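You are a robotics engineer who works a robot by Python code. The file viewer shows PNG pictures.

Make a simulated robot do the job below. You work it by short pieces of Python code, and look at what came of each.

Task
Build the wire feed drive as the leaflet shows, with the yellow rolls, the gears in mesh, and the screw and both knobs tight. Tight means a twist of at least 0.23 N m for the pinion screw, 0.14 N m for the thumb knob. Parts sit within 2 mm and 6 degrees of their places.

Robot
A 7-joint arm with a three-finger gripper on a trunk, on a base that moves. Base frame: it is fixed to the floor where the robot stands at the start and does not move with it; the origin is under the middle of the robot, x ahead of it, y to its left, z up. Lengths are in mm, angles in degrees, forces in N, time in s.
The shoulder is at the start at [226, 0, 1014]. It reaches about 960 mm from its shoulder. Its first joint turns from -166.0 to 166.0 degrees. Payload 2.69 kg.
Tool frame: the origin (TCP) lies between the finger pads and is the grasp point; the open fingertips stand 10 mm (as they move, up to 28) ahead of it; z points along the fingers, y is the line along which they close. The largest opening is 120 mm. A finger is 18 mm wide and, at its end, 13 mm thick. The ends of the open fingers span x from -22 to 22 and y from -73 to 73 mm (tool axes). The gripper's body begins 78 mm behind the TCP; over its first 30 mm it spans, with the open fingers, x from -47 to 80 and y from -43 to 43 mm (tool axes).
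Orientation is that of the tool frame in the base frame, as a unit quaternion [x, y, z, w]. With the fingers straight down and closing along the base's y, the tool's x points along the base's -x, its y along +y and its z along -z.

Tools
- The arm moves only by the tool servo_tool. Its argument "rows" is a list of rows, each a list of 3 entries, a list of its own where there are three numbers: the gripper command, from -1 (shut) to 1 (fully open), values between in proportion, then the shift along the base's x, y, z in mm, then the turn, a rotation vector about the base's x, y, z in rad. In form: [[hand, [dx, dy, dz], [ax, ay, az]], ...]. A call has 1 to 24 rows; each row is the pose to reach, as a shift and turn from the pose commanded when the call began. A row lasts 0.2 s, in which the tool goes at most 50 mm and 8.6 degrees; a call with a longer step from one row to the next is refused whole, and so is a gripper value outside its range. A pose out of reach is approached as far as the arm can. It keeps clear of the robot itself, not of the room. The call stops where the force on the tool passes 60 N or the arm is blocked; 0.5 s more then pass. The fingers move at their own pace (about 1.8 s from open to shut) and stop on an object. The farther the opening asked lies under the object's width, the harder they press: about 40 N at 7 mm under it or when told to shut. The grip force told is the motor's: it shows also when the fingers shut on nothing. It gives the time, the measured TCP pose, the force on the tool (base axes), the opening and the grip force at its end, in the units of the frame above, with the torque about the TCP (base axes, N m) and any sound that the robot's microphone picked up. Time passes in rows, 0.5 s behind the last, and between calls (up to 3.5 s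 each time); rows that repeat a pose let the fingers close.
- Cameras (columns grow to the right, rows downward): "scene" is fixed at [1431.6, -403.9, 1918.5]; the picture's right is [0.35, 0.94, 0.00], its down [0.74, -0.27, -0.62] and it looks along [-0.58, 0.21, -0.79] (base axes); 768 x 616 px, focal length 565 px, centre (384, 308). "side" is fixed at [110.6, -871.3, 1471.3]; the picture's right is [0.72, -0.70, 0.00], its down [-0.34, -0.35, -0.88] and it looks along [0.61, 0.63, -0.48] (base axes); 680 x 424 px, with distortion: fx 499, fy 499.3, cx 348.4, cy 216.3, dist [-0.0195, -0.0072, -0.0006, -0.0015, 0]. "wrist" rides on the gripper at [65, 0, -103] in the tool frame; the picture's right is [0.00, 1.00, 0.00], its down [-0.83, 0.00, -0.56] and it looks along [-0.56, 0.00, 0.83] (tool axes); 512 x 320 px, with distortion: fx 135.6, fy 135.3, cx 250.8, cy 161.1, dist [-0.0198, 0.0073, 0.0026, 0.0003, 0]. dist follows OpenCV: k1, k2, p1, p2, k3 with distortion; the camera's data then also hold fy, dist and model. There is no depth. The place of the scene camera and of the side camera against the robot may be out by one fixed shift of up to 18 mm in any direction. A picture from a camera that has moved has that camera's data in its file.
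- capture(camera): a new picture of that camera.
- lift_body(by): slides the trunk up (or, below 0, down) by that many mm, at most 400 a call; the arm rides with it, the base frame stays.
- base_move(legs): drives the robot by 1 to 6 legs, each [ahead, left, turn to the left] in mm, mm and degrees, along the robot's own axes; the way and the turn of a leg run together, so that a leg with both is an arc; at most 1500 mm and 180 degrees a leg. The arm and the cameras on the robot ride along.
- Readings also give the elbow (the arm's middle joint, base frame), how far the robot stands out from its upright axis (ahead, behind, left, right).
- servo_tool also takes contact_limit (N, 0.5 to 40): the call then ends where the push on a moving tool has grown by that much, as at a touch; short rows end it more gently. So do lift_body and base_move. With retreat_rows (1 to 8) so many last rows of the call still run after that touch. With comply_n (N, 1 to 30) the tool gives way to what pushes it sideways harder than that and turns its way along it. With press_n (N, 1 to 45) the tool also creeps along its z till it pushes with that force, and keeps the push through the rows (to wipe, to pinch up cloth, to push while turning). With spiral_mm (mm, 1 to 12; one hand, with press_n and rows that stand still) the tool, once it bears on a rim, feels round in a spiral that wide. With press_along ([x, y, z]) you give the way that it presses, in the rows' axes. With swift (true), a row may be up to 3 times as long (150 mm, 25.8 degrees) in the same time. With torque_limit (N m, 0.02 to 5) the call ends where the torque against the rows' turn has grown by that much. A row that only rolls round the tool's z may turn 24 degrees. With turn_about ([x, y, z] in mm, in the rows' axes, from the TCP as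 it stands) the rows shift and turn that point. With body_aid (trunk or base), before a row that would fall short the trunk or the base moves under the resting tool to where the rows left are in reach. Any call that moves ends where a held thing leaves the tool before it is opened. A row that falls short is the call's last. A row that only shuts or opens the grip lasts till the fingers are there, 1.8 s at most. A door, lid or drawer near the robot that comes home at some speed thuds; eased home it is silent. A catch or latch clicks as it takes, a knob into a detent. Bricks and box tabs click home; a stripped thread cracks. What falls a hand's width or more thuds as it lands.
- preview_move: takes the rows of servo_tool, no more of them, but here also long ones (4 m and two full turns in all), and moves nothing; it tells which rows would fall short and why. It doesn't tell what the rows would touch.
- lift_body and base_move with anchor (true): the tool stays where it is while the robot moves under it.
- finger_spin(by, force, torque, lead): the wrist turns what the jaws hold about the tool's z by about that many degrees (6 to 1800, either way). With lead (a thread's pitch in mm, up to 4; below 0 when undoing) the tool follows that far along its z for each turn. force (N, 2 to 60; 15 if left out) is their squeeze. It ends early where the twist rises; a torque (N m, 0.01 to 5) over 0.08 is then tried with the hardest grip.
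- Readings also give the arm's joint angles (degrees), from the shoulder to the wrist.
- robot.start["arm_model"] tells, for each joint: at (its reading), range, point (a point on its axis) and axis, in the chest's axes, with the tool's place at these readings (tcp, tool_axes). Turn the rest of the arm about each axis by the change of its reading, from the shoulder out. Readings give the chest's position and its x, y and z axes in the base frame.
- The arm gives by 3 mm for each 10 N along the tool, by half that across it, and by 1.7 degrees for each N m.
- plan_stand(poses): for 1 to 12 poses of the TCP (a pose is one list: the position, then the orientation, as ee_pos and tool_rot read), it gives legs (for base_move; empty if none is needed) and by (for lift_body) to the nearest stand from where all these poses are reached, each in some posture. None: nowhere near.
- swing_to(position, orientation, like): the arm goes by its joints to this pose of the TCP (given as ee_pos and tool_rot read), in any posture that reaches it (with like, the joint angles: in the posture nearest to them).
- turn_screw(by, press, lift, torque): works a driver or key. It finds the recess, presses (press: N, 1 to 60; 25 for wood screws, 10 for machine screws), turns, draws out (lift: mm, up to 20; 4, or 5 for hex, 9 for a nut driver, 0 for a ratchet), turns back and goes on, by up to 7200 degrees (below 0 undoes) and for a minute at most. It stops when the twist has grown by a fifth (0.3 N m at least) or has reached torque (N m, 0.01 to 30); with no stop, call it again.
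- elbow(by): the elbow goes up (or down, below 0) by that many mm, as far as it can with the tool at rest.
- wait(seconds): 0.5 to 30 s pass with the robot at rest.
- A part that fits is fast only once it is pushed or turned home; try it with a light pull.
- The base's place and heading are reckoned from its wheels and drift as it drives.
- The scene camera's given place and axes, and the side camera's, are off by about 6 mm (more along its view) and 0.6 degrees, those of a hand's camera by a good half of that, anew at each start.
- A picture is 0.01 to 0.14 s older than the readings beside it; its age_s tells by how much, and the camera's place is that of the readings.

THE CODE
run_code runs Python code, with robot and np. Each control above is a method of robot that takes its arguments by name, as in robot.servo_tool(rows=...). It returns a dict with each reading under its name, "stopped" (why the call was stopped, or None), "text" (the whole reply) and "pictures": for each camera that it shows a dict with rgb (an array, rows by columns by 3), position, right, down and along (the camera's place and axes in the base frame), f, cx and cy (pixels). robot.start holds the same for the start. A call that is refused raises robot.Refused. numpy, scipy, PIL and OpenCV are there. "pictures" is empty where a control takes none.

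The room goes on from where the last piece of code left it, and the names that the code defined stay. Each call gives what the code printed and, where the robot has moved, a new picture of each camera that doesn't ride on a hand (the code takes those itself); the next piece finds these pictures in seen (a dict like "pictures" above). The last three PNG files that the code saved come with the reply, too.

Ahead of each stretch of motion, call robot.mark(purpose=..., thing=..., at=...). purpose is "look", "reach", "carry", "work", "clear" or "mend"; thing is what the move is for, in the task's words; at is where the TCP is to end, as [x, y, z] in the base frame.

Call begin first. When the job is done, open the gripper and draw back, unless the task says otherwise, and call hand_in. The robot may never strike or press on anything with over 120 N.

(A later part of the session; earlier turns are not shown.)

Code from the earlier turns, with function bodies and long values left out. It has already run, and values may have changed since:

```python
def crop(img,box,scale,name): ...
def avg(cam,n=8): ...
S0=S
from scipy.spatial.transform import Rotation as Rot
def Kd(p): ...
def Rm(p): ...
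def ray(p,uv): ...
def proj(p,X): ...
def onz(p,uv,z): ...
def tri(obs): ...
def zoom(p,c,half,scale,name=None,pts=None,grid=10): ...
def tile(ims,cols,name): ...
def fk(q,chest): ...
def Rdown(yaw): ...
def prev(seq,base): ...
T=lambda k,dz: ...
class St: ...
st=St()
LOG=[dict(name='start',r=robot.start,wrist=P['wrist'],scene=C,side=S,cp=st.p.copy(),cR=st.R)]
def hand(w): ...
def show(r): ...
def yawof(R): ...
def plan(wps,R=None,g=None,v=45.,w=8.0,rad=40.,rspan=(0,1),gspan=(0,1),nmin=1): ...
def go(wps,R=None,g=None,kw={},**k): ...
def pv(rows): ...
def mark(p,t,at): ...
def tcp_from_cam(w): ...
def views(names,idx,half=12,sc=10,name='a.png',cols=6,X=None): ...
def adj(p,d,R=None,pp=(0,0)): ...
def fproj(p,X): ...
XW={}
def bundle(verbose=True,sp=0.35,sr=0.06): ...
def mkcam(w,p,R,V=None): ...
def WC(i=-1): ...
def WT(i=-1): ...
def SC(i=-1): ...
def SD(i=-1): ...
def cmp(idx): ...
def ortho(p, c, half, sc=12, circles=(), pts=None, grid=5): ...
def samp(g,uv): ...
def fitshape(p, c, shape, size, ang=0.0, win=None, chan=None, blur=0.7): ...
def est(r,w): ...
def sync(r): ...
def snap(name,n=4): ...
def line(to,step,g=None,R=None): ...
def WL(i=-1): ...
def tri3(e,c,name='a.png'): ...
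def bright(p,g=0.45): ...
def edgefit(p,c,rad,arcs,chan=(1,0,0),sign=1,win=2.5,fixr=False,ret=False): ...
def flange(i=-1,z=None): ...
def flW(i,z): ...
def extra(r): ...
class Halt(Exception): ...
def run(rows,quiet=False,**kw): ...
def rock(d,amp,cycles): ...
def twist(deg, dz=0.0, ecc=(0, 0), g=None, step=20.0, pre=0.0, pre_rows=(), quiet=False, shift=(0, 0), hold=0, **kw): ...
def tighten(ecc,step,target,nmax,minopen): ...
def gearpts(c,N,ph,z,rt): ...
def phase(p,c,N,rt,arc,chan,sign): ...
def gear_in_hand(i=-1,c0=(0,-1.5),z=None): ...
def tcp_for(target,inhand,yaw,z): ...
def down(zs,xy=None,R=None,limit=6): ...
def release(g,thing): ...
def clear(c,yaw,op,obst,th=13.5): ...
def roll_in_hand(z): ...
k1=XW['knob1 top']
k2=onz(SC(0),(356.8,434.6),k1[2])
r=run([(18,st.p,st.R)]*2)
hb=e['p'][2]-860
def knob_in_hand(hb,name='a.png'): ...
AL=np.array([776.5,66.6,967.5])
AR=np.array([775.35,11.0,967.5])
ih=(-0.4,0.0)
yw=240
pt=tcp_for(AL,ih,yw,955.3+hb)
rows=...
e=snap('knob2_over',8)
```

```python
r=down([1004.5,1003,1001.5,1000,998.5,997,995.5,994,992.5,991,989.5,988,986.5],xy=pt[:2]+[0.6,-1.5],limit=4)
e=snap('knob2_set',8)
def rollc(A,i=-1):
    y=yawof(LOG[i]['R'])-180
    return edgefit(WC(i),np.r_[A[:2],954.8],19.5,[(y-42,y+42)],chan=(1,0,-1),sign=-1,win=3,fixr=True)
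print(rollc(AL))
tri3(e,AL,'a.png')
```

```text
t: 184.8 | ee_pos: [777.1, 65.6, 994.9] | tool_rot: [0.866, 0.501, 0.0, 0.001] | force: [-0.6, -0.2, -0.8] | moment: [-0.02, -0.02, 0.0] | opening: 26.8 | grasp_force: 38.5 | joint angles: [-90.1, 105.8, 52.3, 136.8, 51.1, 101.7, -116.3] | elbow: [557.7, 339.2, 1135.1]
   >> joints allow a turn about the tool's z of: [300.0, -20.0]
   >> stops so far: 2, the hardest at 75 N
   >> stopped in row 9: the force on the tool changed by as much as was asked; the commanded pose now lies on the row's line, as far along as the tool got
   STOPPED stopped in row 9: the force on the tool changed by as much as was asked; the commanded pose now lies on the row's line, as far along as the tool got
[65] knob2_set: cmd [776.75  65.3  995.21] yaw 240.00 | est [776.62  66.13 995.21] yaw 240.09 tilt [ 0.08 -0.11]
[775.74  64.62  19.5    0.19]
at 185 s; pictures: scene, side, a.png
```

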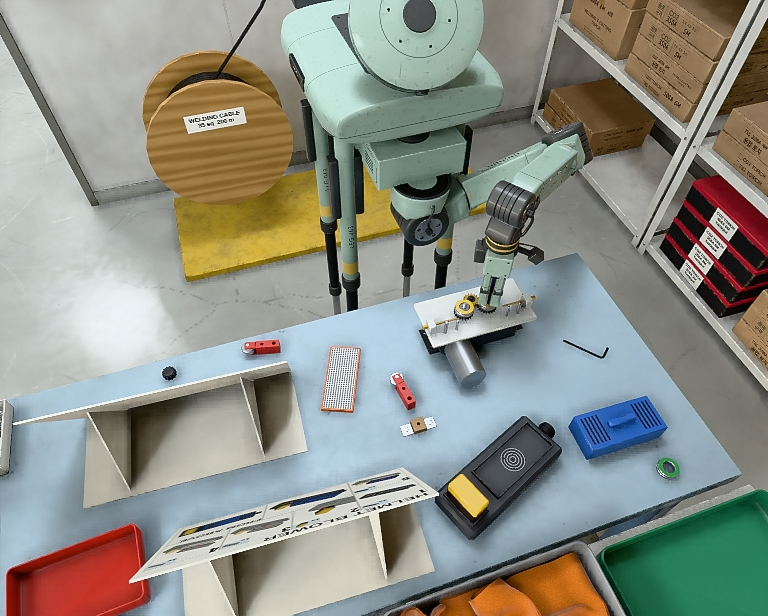

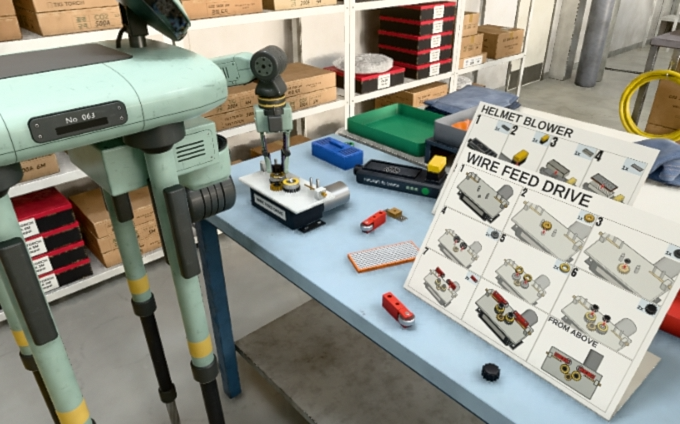

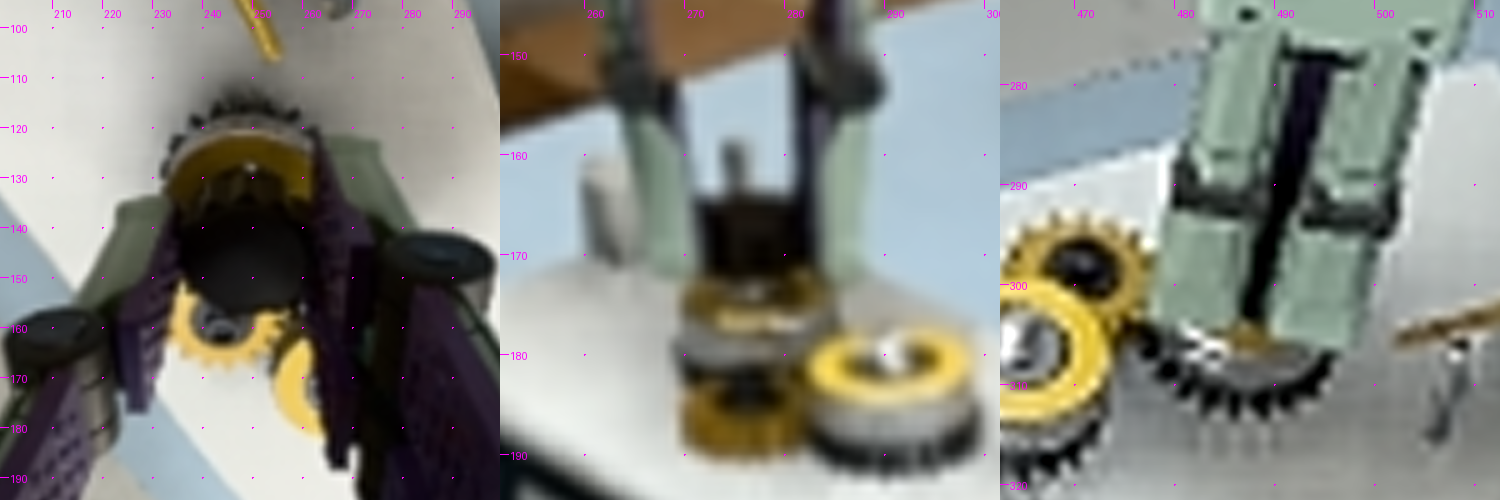

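```python
mark('work','thumb knob',[AL[0],AL[1],987.6])
r=twist(-290,dz=-1.0,pre=-1.5,ecc=(0,0.4),step=20,torque_limit=0.12,shift=(-0.4,0.8),hold=2)
e=snap('knob2_t1',8);print(rollc(AL))
tri3(e,AL,'a.png')
```

```text
t: 188.2 | ee_pos: [777.1, 64.5, 993.1] | tool_rot: [0.422, 0.906, 0.003, 0.0] | force: [-0.1, -0.4, 0.5] | moment: [-0.04, -0.09, 0.04] | opening: 26.8 | grasp_force: 39.3 | joint angles: [-84.8, 99.7, 50.5, 136.9, 53.2, 107.9, 168.6] | elbow: [591.2, 346.0, 1099.9]
   >> mean force: [0.75, -0.27, 0.6]
   >> joints allow a turn about the tool's z of: [10.0, -50.0]
   >> stops so far: 2, the hardest at 75 N
[66] knob2_t1: cmd [776.39  65.64 992.71] yaw 310.00 | est [777.36  65.73 994.41] yaw 310.01 tilt [0.12 0.28]
[777.63  64.56  19.5    0.01]
at 188 s; pictures: scene, side, a.png
```

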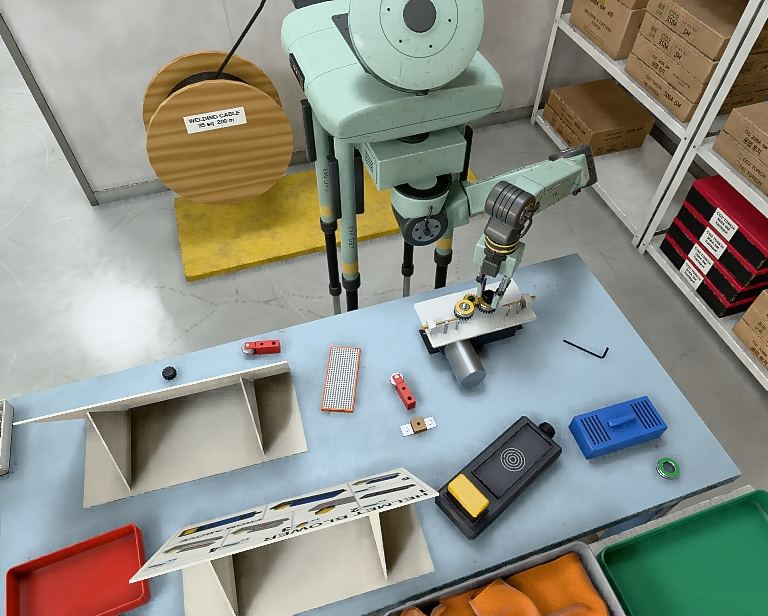

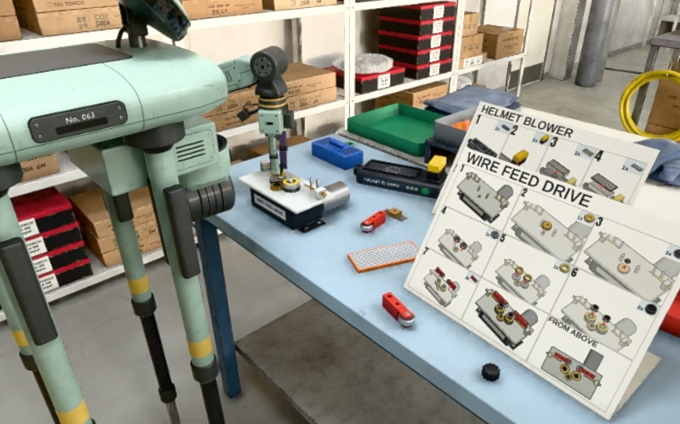

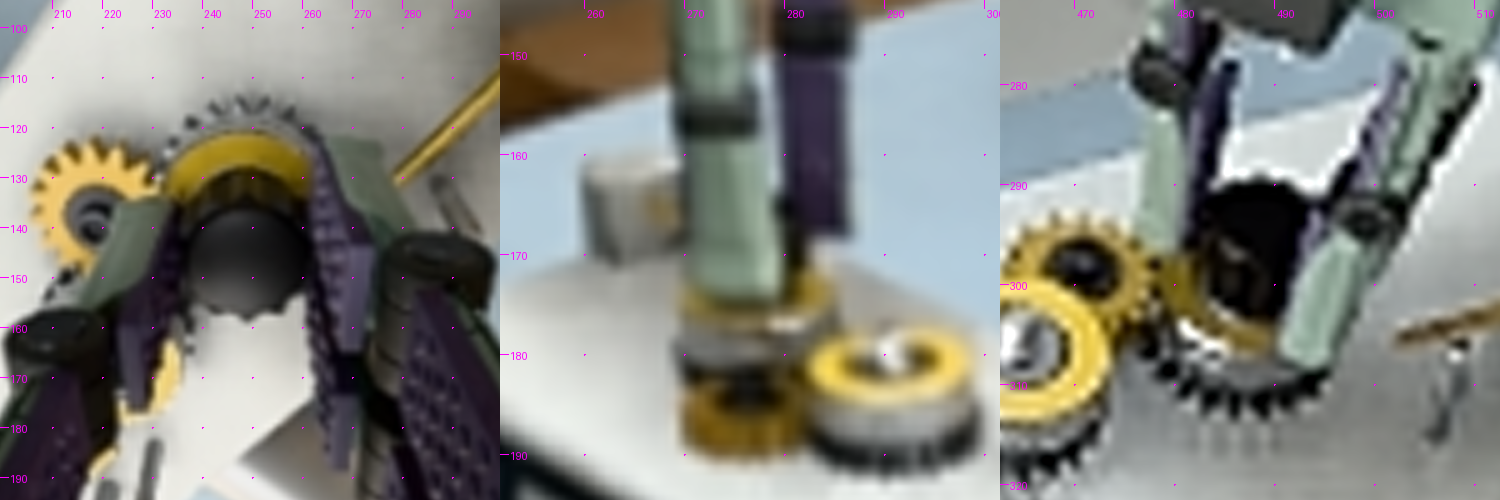

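```python
def strokes(n,span=290,dz=-1.0,step=22):
    for k in range(n):
        r=twist(span,ecc=(0,0.4),g=34,pre_rows=[34],step=23,quiet=True)
        assert np.linalg.norm(r['force'])<4,r['force']
        r=twist(-span,dz=dz,ecc=(0,0.4),g=19,pre_rows=[19],step=step,torque_limit=0.12,quiet=True)
        w=robot.capture(camera='wrist')['pictures']['wrist'];pe,Re=est(r,w)
        print(k,'cmd z',round(st.p[2],2),'est',pe,r['force'],r['moment'],r['opening'],r['joint angles'][6],[x for x in extra(r) if 'stops so far' not in x])
        if r['stopped'] or abs(r['moment'][2])>0.1 or np.linalg.norm(r['force'])>9: return r
    return r
r=strokes(3)
e=snap('knob2_t4',8)
tile([zoom(bright(LOG[i]['wrist'],.6),(249,138),26,10,grid=5) for i in (-2,-1)]+[zoom(LOG[i]['side'],(279,174),16,16,grid=5) for i in (-2,-1)],2,'a.png')
```

```text
0 cmd z 991.71 est [777.14  65.66 991.64] [2.4, -1.2, -0.6] [-0.07, -0.07, 0.01] 27.1 168.3 []
1 cmd z 990.71 est [776.01  66.65 990.78] [0.0, 0.0, -0.2] [0.19, -0.12, 0.03] 27.2 166.8 []
2 cmd z 989.71 est [776.56  66.24 990.92] [1.1, 0.6, 3.5] [-0.02, 0.03, 0.02] 27.0 168.2 []
[67] knob2_t4: cmd [776.39  65.64 989.71] yaw 310.00 | est [776.56  66.24 990.92] yaw 310.06 tilt [0.22 0.13]
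at 211 s; pictures: scene, side, a.png
```

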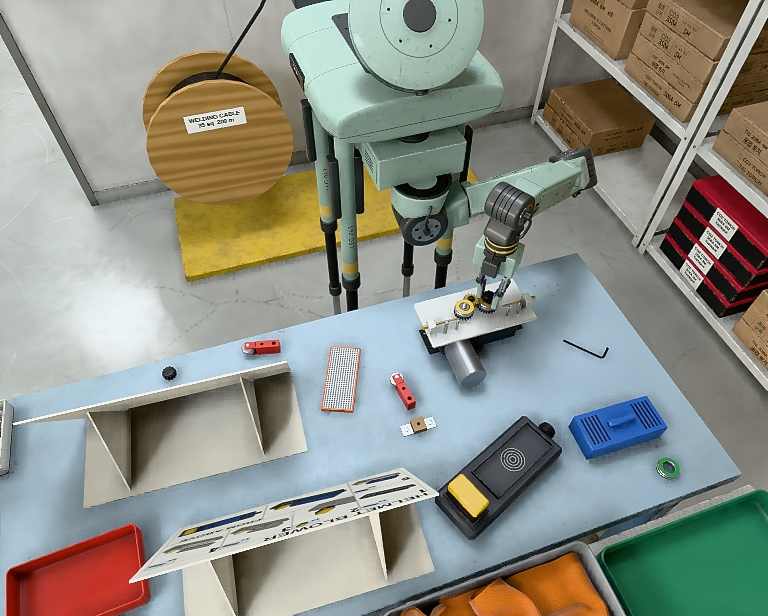

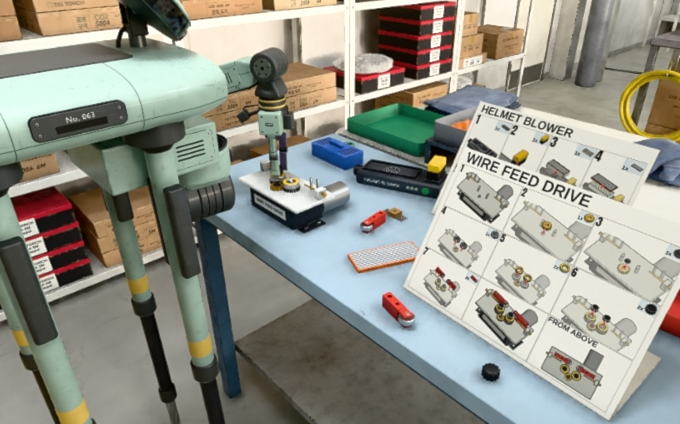

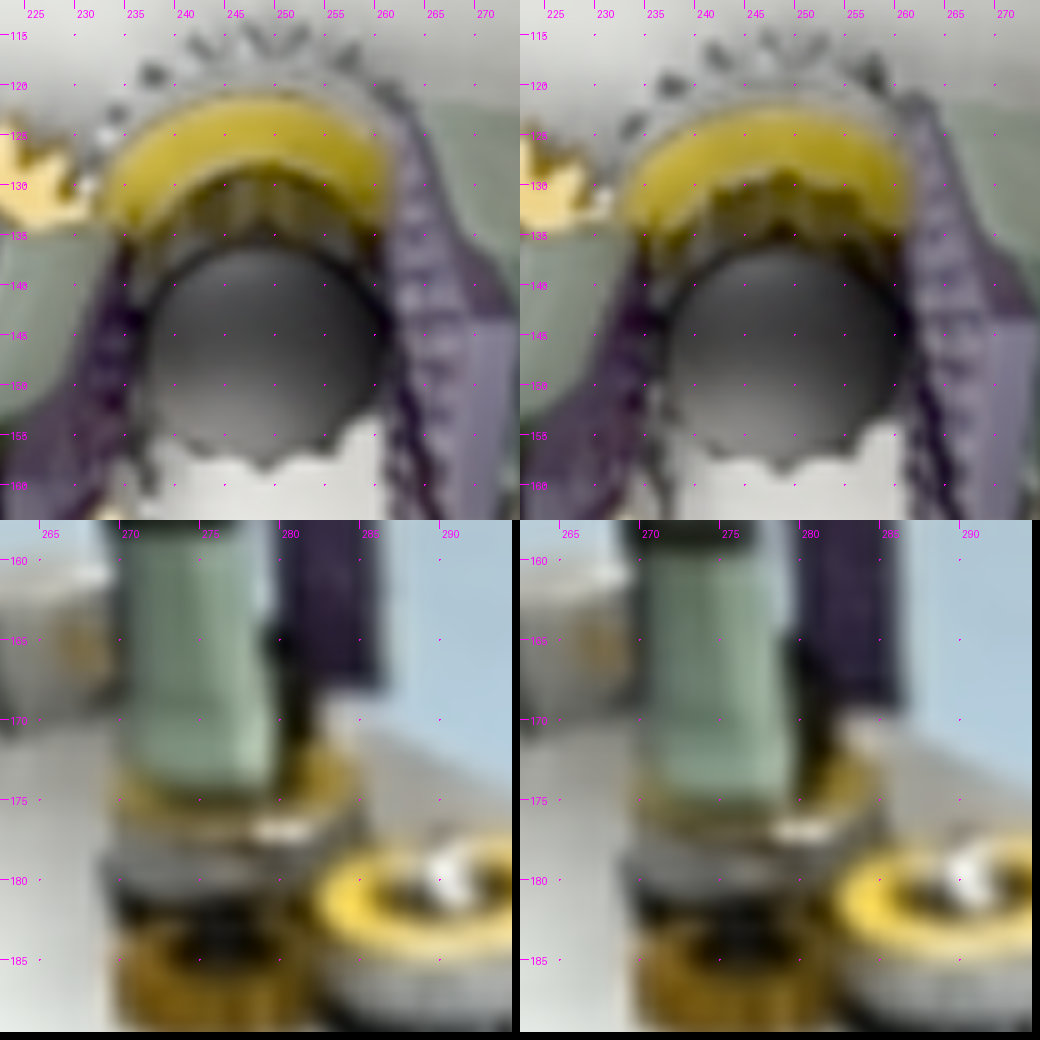

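```python
r=strokes(5,step=17)
e=snap('knob2_seat',8)
tile([zoom(bright(LOG[i]['wrist'],.6),(249,138),26,10,grid=5) for i in (-2,-1)]+[zoom(LOG[i]['side'],(279,174),16,16,grid=5) for i in (-2,-1)],2,'a.png')
```

```text
turned 267.1
0 cmd z 989.17 est [777.14  65.97 989.17] [-0.5, -2.0, 1.0] [-0.07, -0.05, -0.15] 27.5 147.9 ['stopped in row 19: the torque grew by the amount asked; the commanded pose is now the measured one']
[68] knob2_seat: cmd [777.14  65.97 989.17] yaw 332.93 | est [777.14  65.97 989.17] yaw 332.93 tilt [0.02 0.05]
at 220 s; pictures: scene, side, a.png
```

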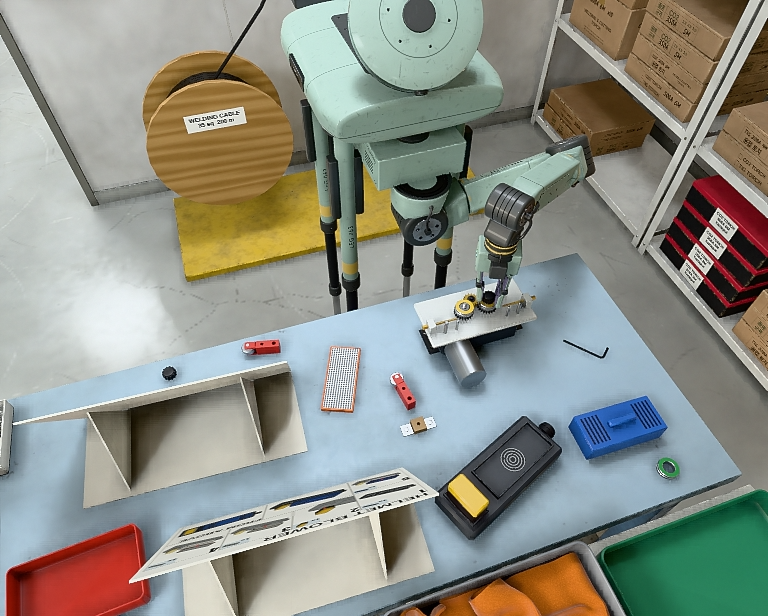

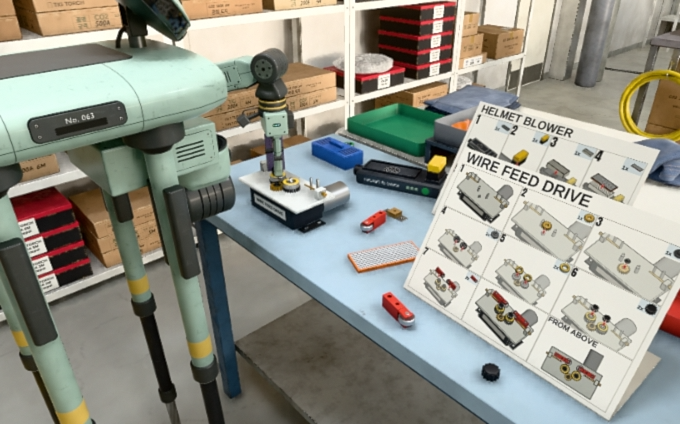

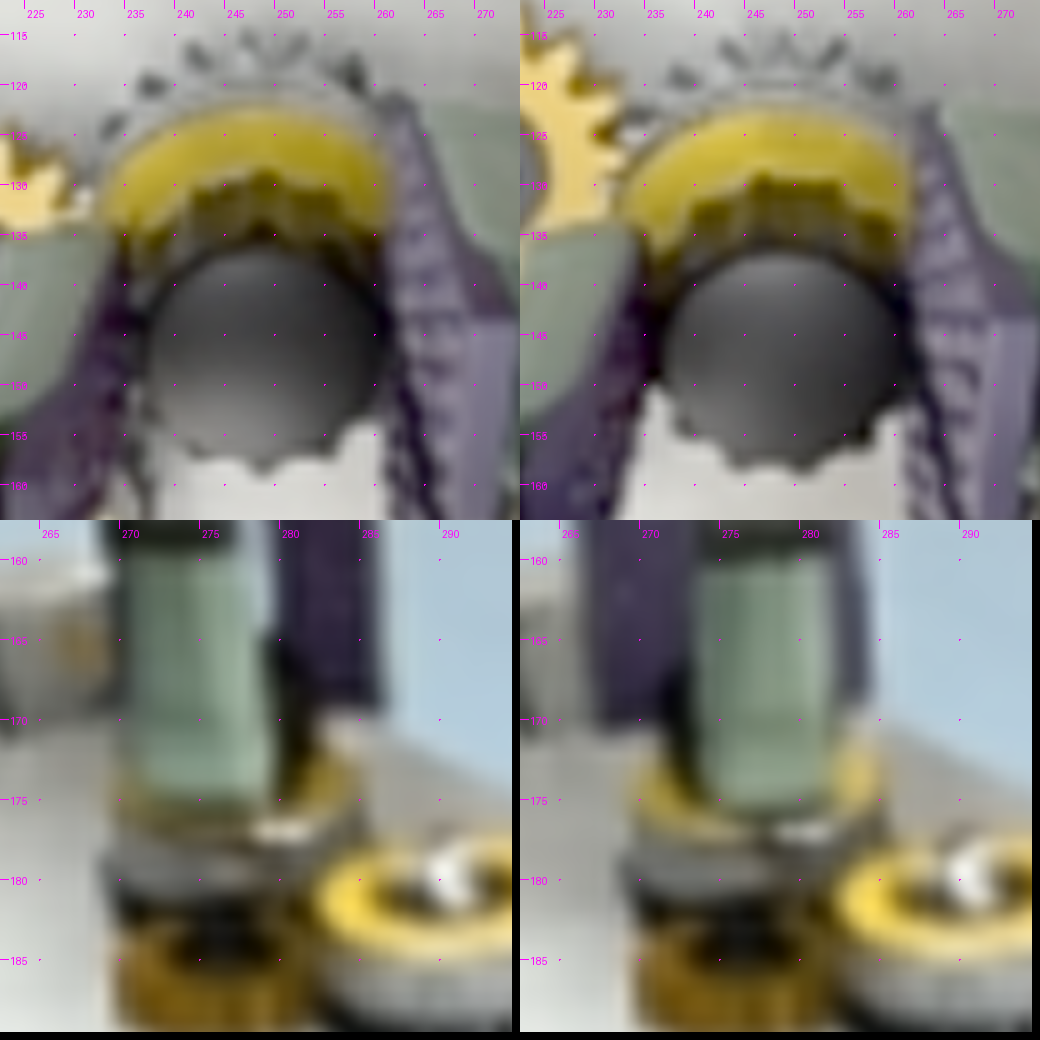

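```python
def tighten(ecc,step,target,nmax,minopen):
  prev=-1
  for k in range(nmax):
    r=twist(-step,ecc=ecc,step=step,quiet=True)
    a=st.R.apply([ecc[0],ecc[1],0])/1000;F=r['force'];Mz=r['moment'][2]-(a[0]*F[1]-a[1]*F[0])
    print(k,round(Mz,3),r['moment'],F,r['opening'],r['grasp_force'],round(yawof(Rot.from_quat(r['tool_rot'])),1),r['joint angles'][6],[x for x in extra(r) if 'stops so far' not in x])
    if Mz>target+0.04 or (Mz+prev)/2>target-0.01 or r['opening']<minopen: break
    prev=Mz
tighten((0,0.4),5,0.24,5,20)
e=snap('knob2_tight',8)
tile([zoom(bright(LOG[i]['wrist'],.6),(249,138),26,10,grid=5) for i in (-2,-1)],2,'a.png')
```

```text
0 0.23 [-0.03, 0.03, 0.23] [0.4, -0.9, -0.1] 27.5 38.7 328.9 151.0 []
1 0.28 [0.01, 0.03, 0.28] [-0.1, -1.0, 0.4] 27.5 39.0 324.0 155.0 []
[69] knob2_tight: cmd [777.08  66.   989.17] yaw 322.93 | est [776.83  65.27 989.5 ] yaw 324.06 tilt [0.13 0.04]
at 221 s; pictures: scene, side, a.png
```

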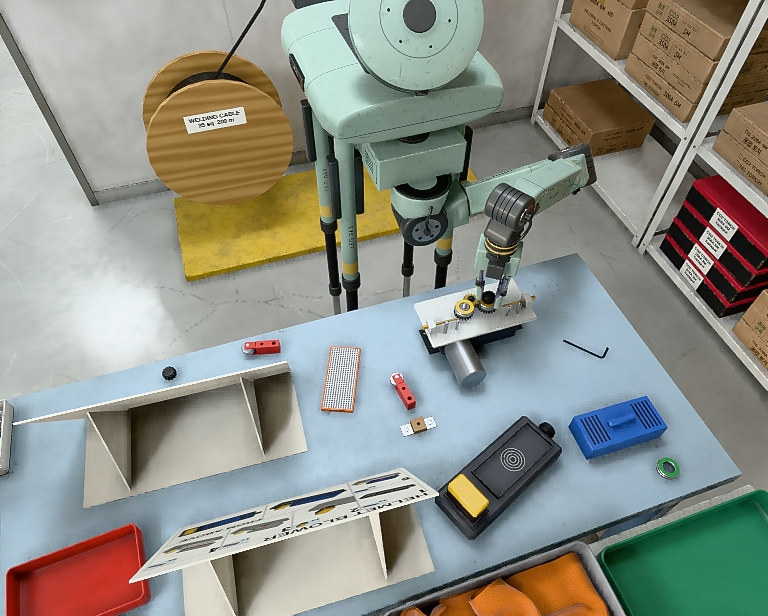

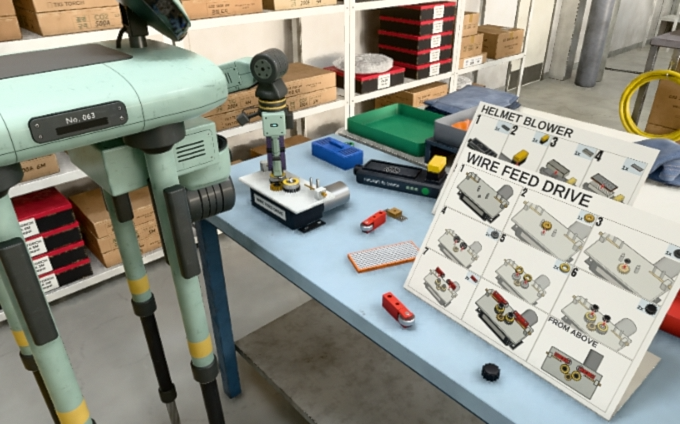

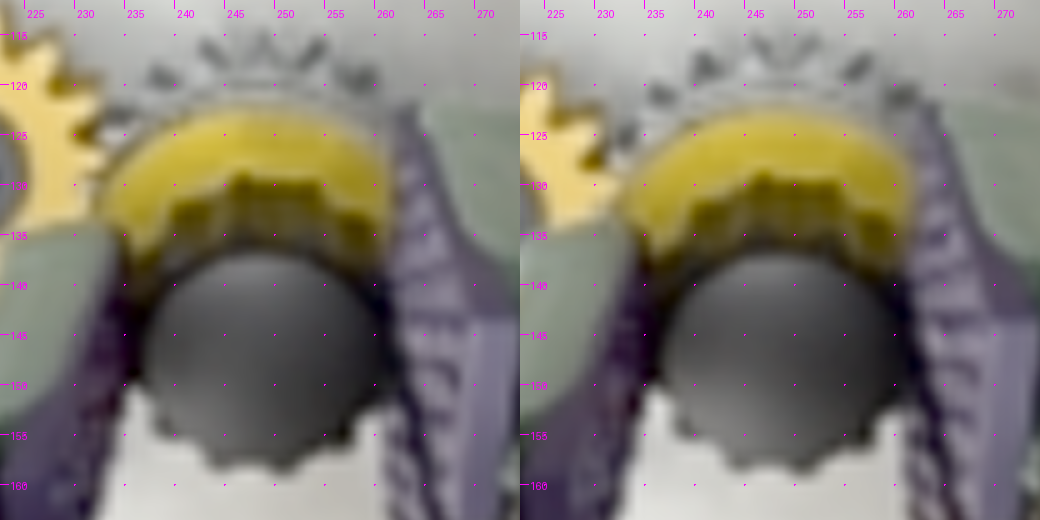

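```python
release(35,'thumb knob')
rows=plan([st.p+[0,0,42],(740,-150,1020),(672,-420,1000),(k1[0],k1[1]+20,985),(k1[0],k1[1],955),(k1[0],k1[1],925)],R=450,g=46,gspan=(0.2,1),rspan=(0.05,0.8),rad=30)
pv(rows)
mark('reach','thumb knob',[k1[0],k1[1],893])
run(rows)
e=snap('knob1_near',12)
tile([zoom(bright(e['wrist'],.5),(249,133),25,14),ortho(bright(WC(),.5),k1,25,14,circles=[11,15]),zoom(e['side'],(281,176),17,20),zoom(e['scene'],(478,300),25,14)],2,'a.png')
```

```text
release [-0.1, -0.3, -0.2] 35.2 0.0
every row is in reach
t: 227.8 | ee_pos: [669.9, -625.6, 922.6] | tool_rot: [0.712, -0.703, -0.001, 0.0] | force: [-0.1, -1.0, 0.3] | moment: [0.0, -0.01, 0.02] | opening: 46.0 | grasp_force: 0.1 | joint angles: [46.2, 105.5, 91.5, 61.1, 75.6, 96.2, -18.6] | elbow: [747.7, -272.8, 1111.1]
   >> joints allow a turn about the tool's z of: [190.0, -160.0]
   >> stops so far: 2, the hardest at 75 N
[70] knob1_near: cmd [ 669.82 -625.4   925.  ] yaw 90.00 | est [ 671.06 -624.81  923.07] yaw 90.67 tilt [-0.04  0.04]
at 228 s; pictures: scene, side, a.png
```

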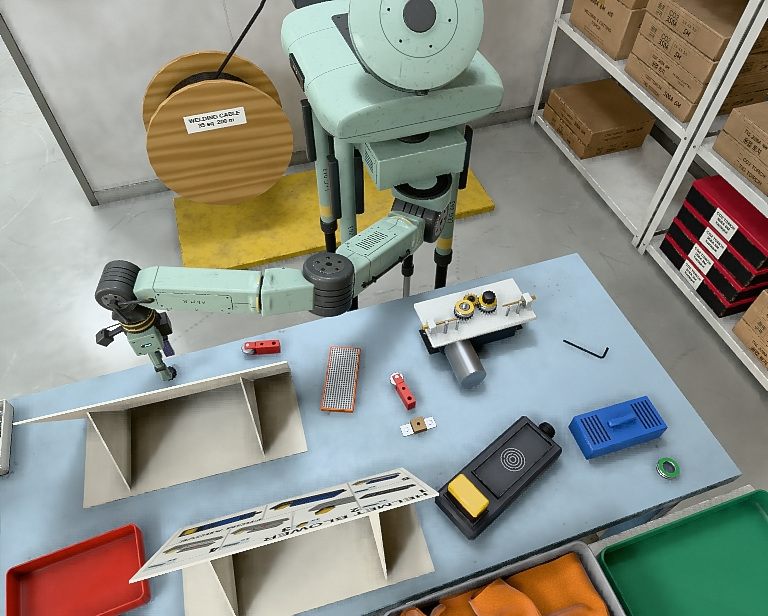

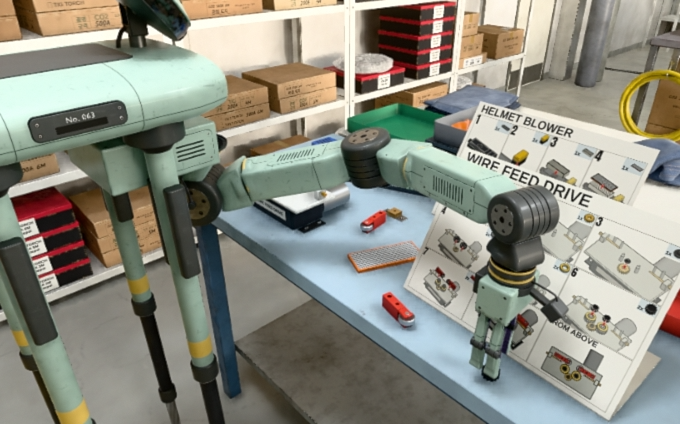

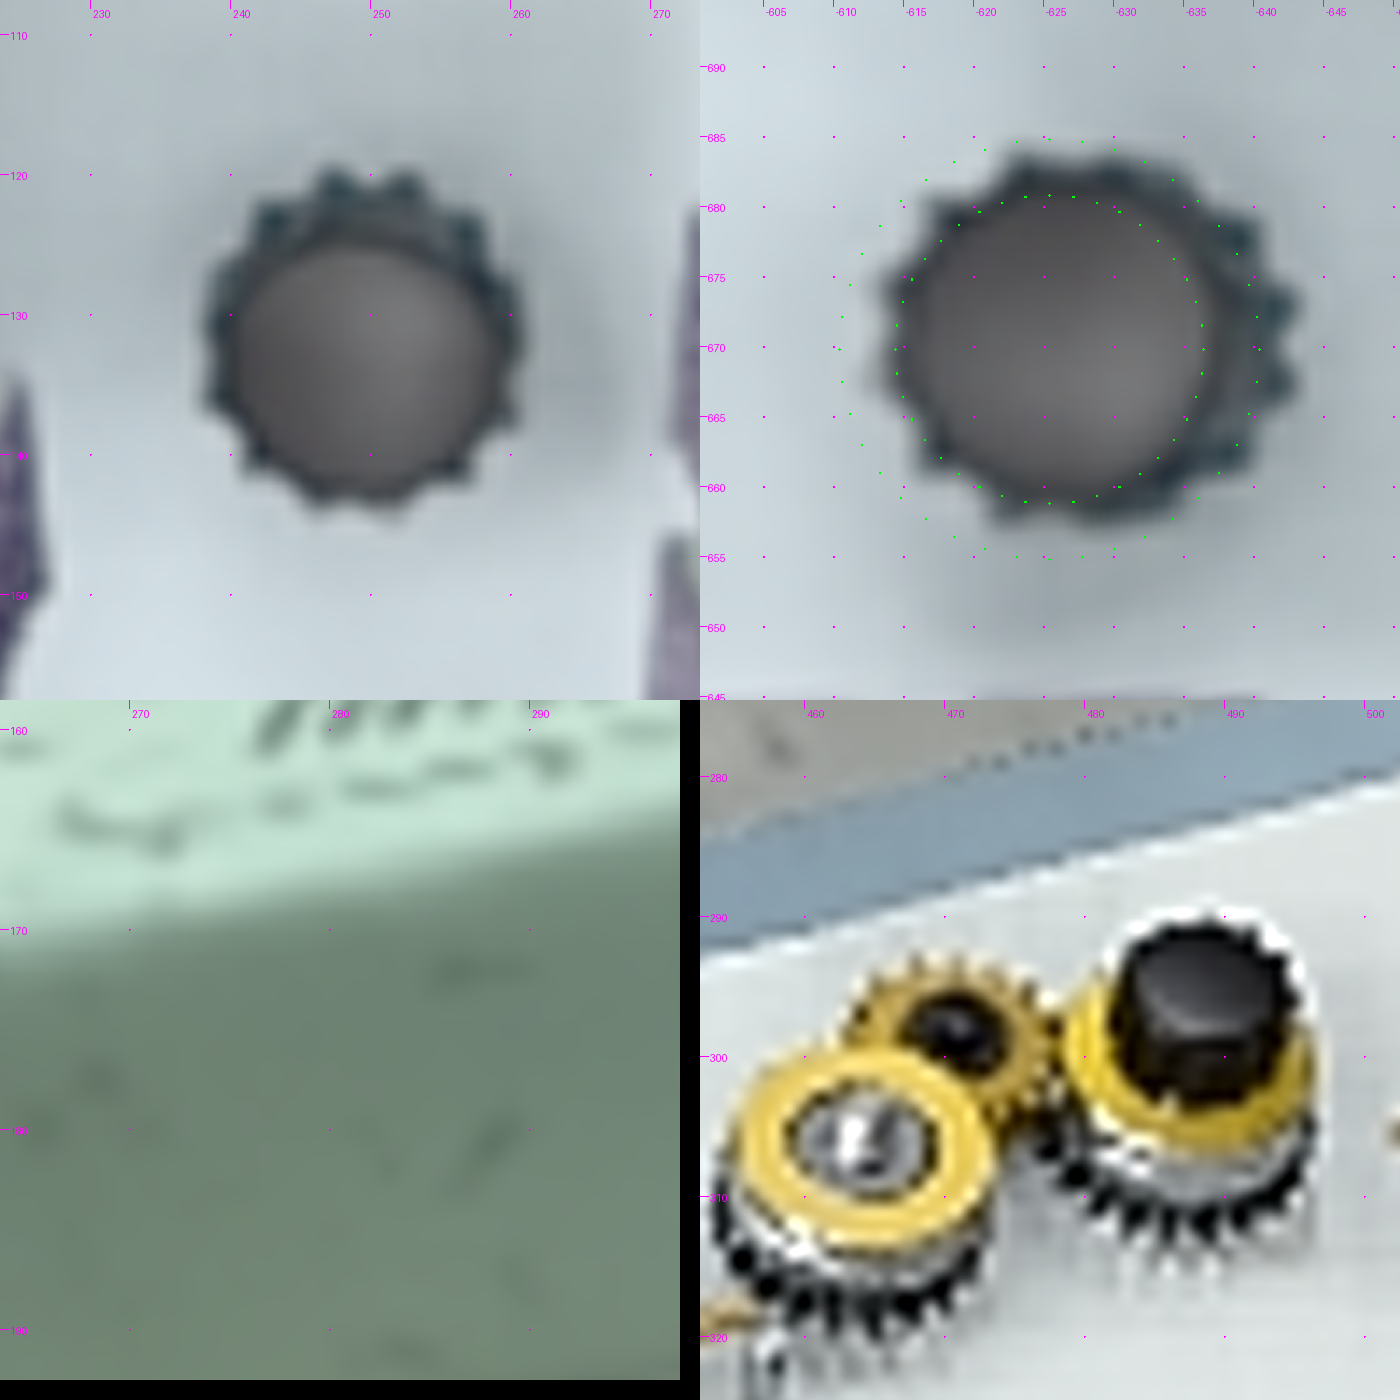

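```python
r=run(line([670.2,-626.2,893.6],6,R=Rdown(104)),contact_limit=6,quiet=True)
assert not r['stopped']
r=run([(18,st.p,st.R)]*2)
assert 25<r['opening']<29
e=snap('knob1_grip',12)
hb=e['p'][2]-860
knob_in_hand(hb)
ih=(-0.4,0.0);yw=240;pt=tcp_for(AR,ih,yw,956.8+hb)
rows=plan([np.r_[st.p[:2]+[0,12],975],(675,-400,1005),(750,-150,1030),np.r_[pt[:2],1032],np.r_[pt[:2],974+hb]],R=yw,rad=35,v=42,rspan=(0.3,0.95));pv(rows)
```

```text
t: 230.9 | ee_pos: [669.5, -626.0, 892.6] | tool_rot: [0.791, -0.611, -0.001, 0.0] | force: [-0.2, 0.6, 0.2] | moment: [0.01, 0.0, 0.0] | opening: 27.7 | grasp_force: 32.4 | joint angles: [45.8, 103.8, 93.5, 63.1, 76.1, 93.2, -33.5] | elbow: [751.0, -274.6, 1100.7]
   >> mean force: [-0.27, 0.23, -0.07]
   >> joints allow a turn about the tool's z of: [200.0, -140.0]
   >> stops so far: 2, the hardest at 75 N
[71] knob1_grip: cmd [ 670.2 -626.2  893.6] yaw 104.00 | est [ 669.43 -625.9   893.07] yaw 104.67 tilt [-0.1   0.04]
[-0.45  0.12 10.8   0.26] [-0.24  1.33 13.    0.29] [-0.08  2.29 13.    0.57]
every row is in reach
at 231 s; pictures: scene, side, a.png
```

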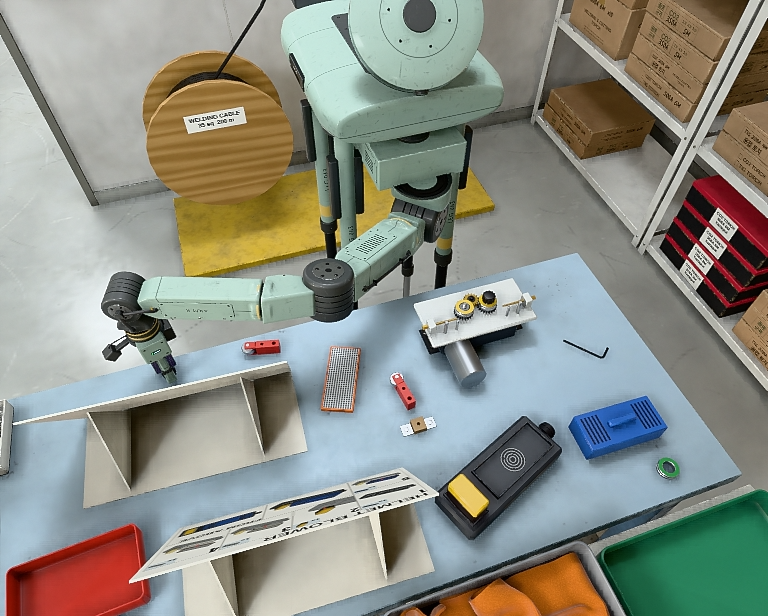

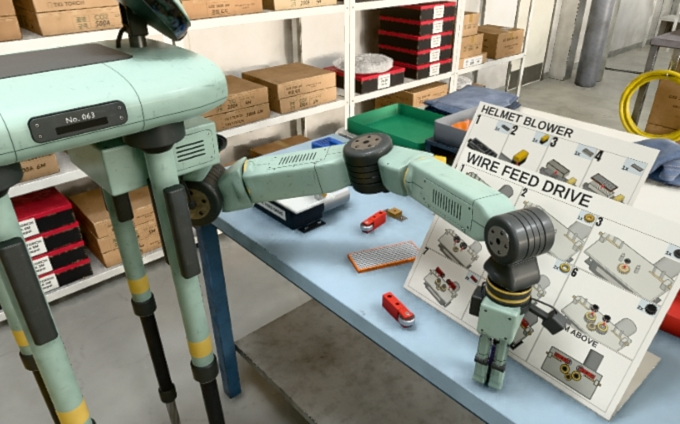

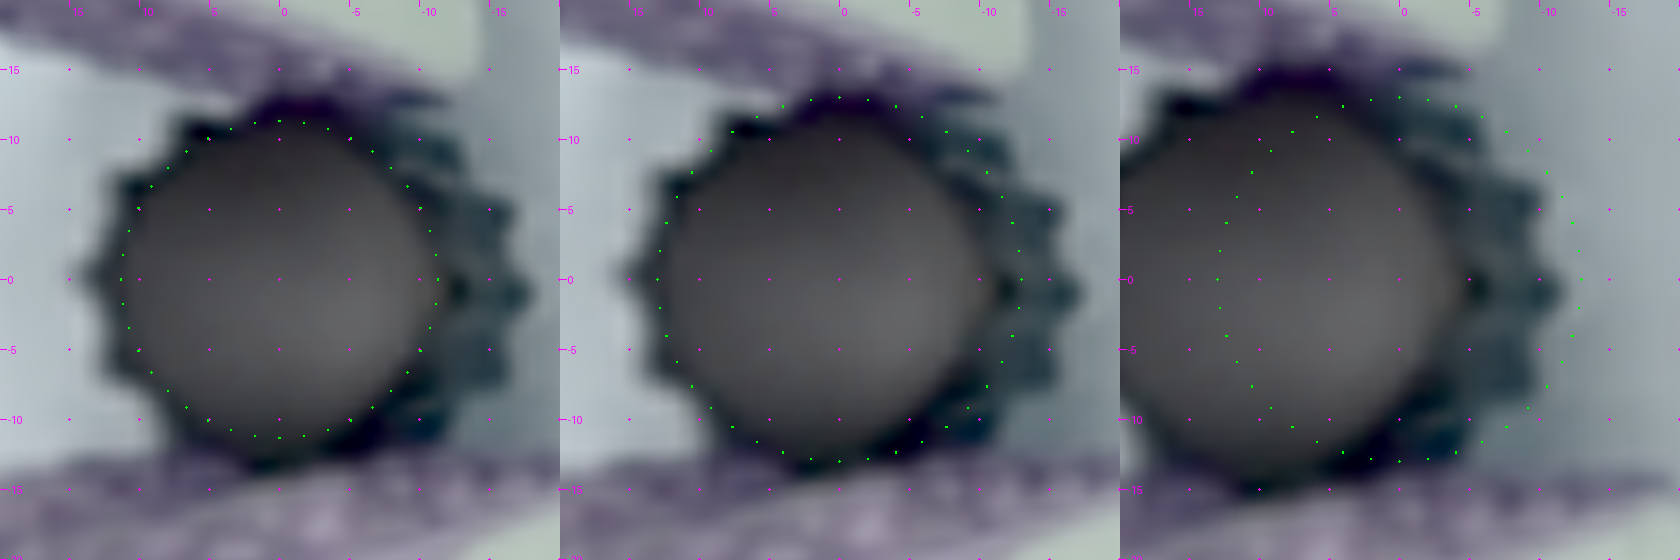

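```python
ih=(-0.3,1.4);yw=240;pt=tcp_for(AR,ih,yw,956.8+hb)
rows=plan([np.r_[st.p[:2]+[0,12],975],(675,-400,1005),(750,-150,1030),np.r_[pt[:2],1032],np.r_[pt[:2],974+hb]],R=yw,rad=35,v=42,rspan=(0.3,0.95))
mark('carry','thumb knob',pt)
run(rows)
e=snap('knob1_over',8);print('target',pt)
knob_in_hand(hb);print(rollc(AR),'ref',rollc(AL,64)[:2]-AL[:2],rollc(AL,65)[:2]-AL[:2])
tri3(e,AR,'b.png')
```

```text
t: 238.7 | ee_pos: [774.7, 12.2, 1009.1] | tool_rot: [0.863, 0.506, -0.001, 0.0] | force: [0.2, 0.2, -0.2] | moment: [-0.02, 0.0, 0.02] | opening: 27.7 | grasp_force: 31.9 | joint angles: [-78.7, 107.0, 49.7, 136.4, 48.2, 102.5, -129.4] | elbow: [623.5, 325.0, 1144.4]
   >> joints allow a turn about the tool's z of: [310.0, -20.0]
   >> stops so far: 2, the hardest at 75 N
[72] knob1_over: cmd [ 775.79   12.36 1007.07] yaw 240.00 | est [ 774.89   12.68 1008.98] yaw 240.73 tilt [-0.14 -0.03]
target [775.79  12.36 989.87]
[-0.44 -0.34 11.18  0.32] [-0.79  1.52 13.    0.3 ] [-0.81 -3.18 13.    0.22]
[774.34   9.79  19.5    0.1 ] ref [-1.07 -1.68] [-0.76 -1.98]
at 239 s; pictures: scene, side, a.png, b.png
```

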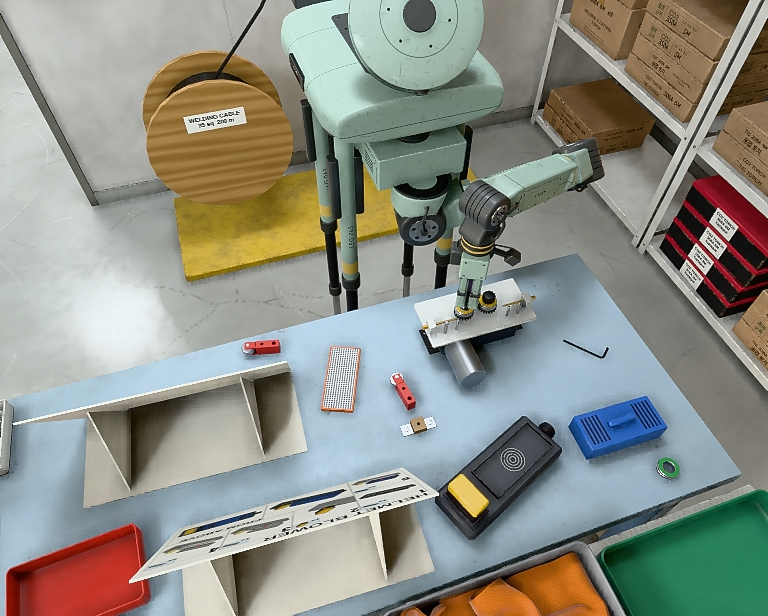

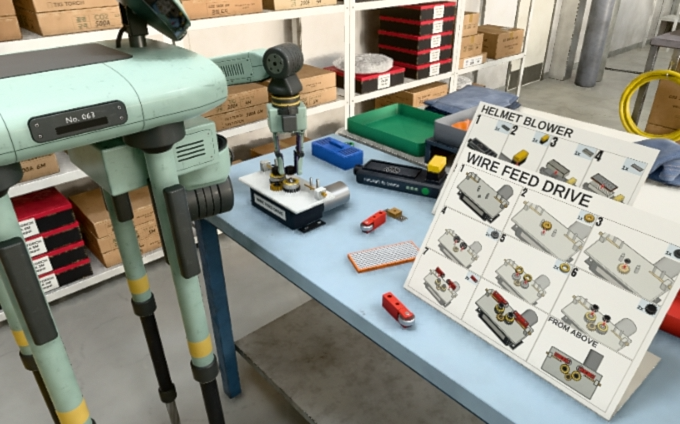

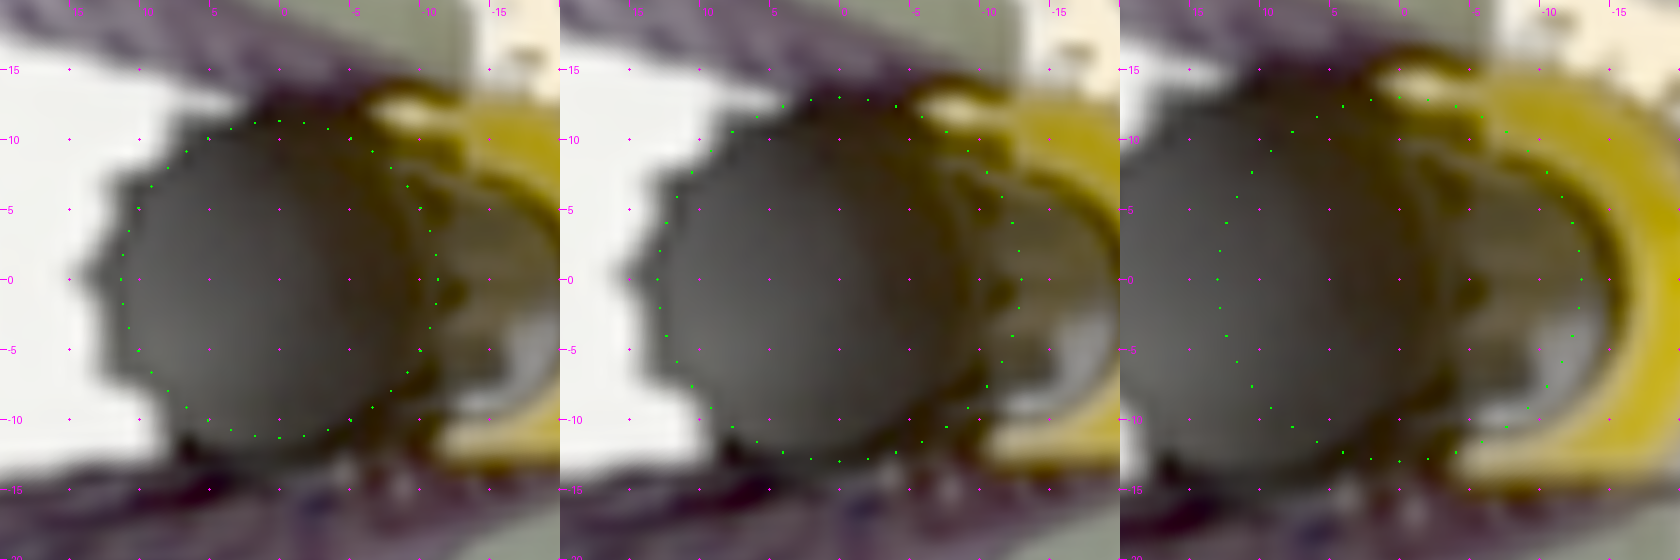

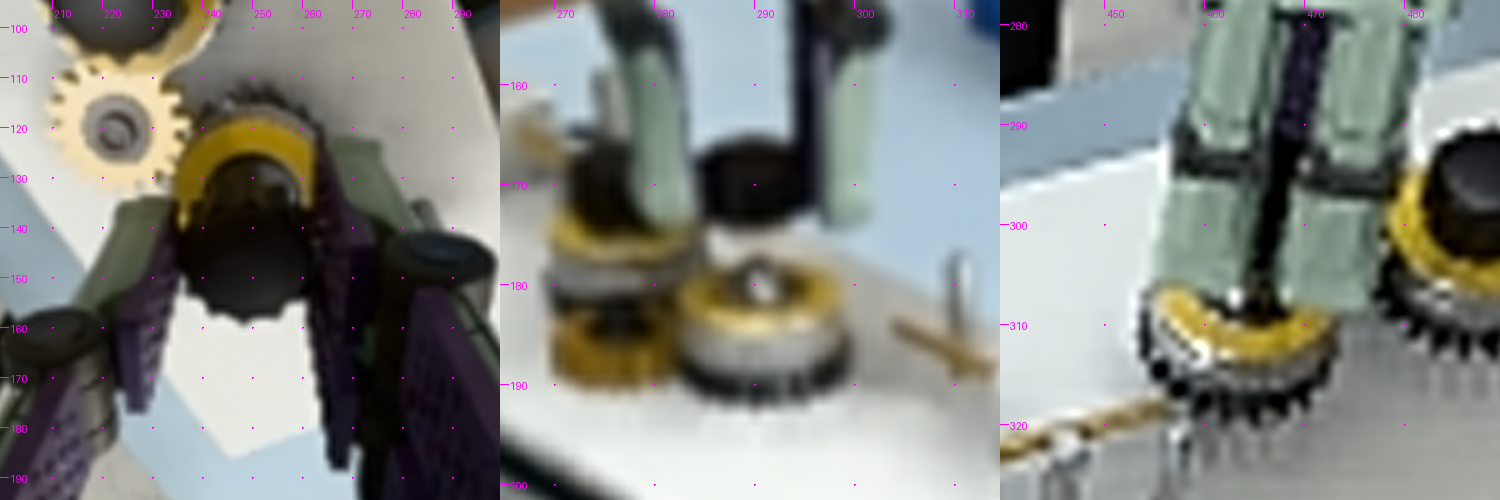

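```python
r=down([1005.5,1004,1002.5,1001,999.5,998,996.5,995,993.5,992,990.5,989],xy=pt[:2]+[0.6,-0.1],limit=4)
e=snap('knob1_set',8);print(rollc(AR),'bottom',e['p'][2]-hb)
if e['p'][2]-hb<964.5:
    mark('work','thumb knob',[AR[0],AR[1],956.8+hb])
    r=twist(-295,dz=-1.0,pre=-1.8,ecc=(-1.4,0.3),step=20,torque_limit=0.12)
    e=snap('knob1_t1',8)
tri3(e,AR,'a.png')
```

```text
t: 241.3 | ee_pos: [775.7, 10.8, 995.0] | tool_rot: [0.863, 0.506, -0.001, 0.0] | force: [-0.2, -1.1, 0.7] | moment: [-0.02, 0.02, -0.01] | opening: 27.7 | grasp_force: 32.5 | joint angles: [-78.7, 106.4, 51.4, 137.9, 49.7, 101.2, -129.8] | elbow: [625.7, 324.7, 1138.6]
   >> joints allow a turn about the tool's z of: [310.0, -20.0]
   >> stops so far: 2, the hardest at 75 N
   >> stopped in row 11: the force on the tool changed by as much as was asked; the commanded pose now lies on the row's line, as far along as the tool got
   STOPPED stopped in row 11: the force on the tool changed by as much as was asked; the commanded pose now lies on the row's line, as far along as the tool got
[73] knob1_set: cmd [776.39  12.26 995.54] yaw 240.00 | est [775.87  11.38 995.54] yaw 240.78 tilt [-0.15 -0.  ]
[775.03   9.88  19.5    0.09] bottom 962.470145560124
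t: 244.8 | ee_pos: [773.9, 11.5, 994.3] | tool_rot: [0.456, 0.89, -0.003, 0.005] | force: [3.1, -4.2, 8.6] | moment: [-0.07, 0.06, 0.0] | opening: 27.7 | grasp_force: 32.0 | joint angles: [-74.2, 100.0, 49.3, 138.5, 51.7, 106.6, 160.5] | elbow: [654.0, 328.7, 1102.1]
   >> joints allow a turn about the tool's z of: [10.0, -50.0]
   >> stops so far: 2, the hardest at 75 N
[74] knob1_t1: cmd [774.9   11.87 992.74] yaw 305.00 | est [774.49  11.42 994.15] yaw 305.72 tilt [ 0.4  -0.54]
at 245 s; pictures: scene, side, a.png
```

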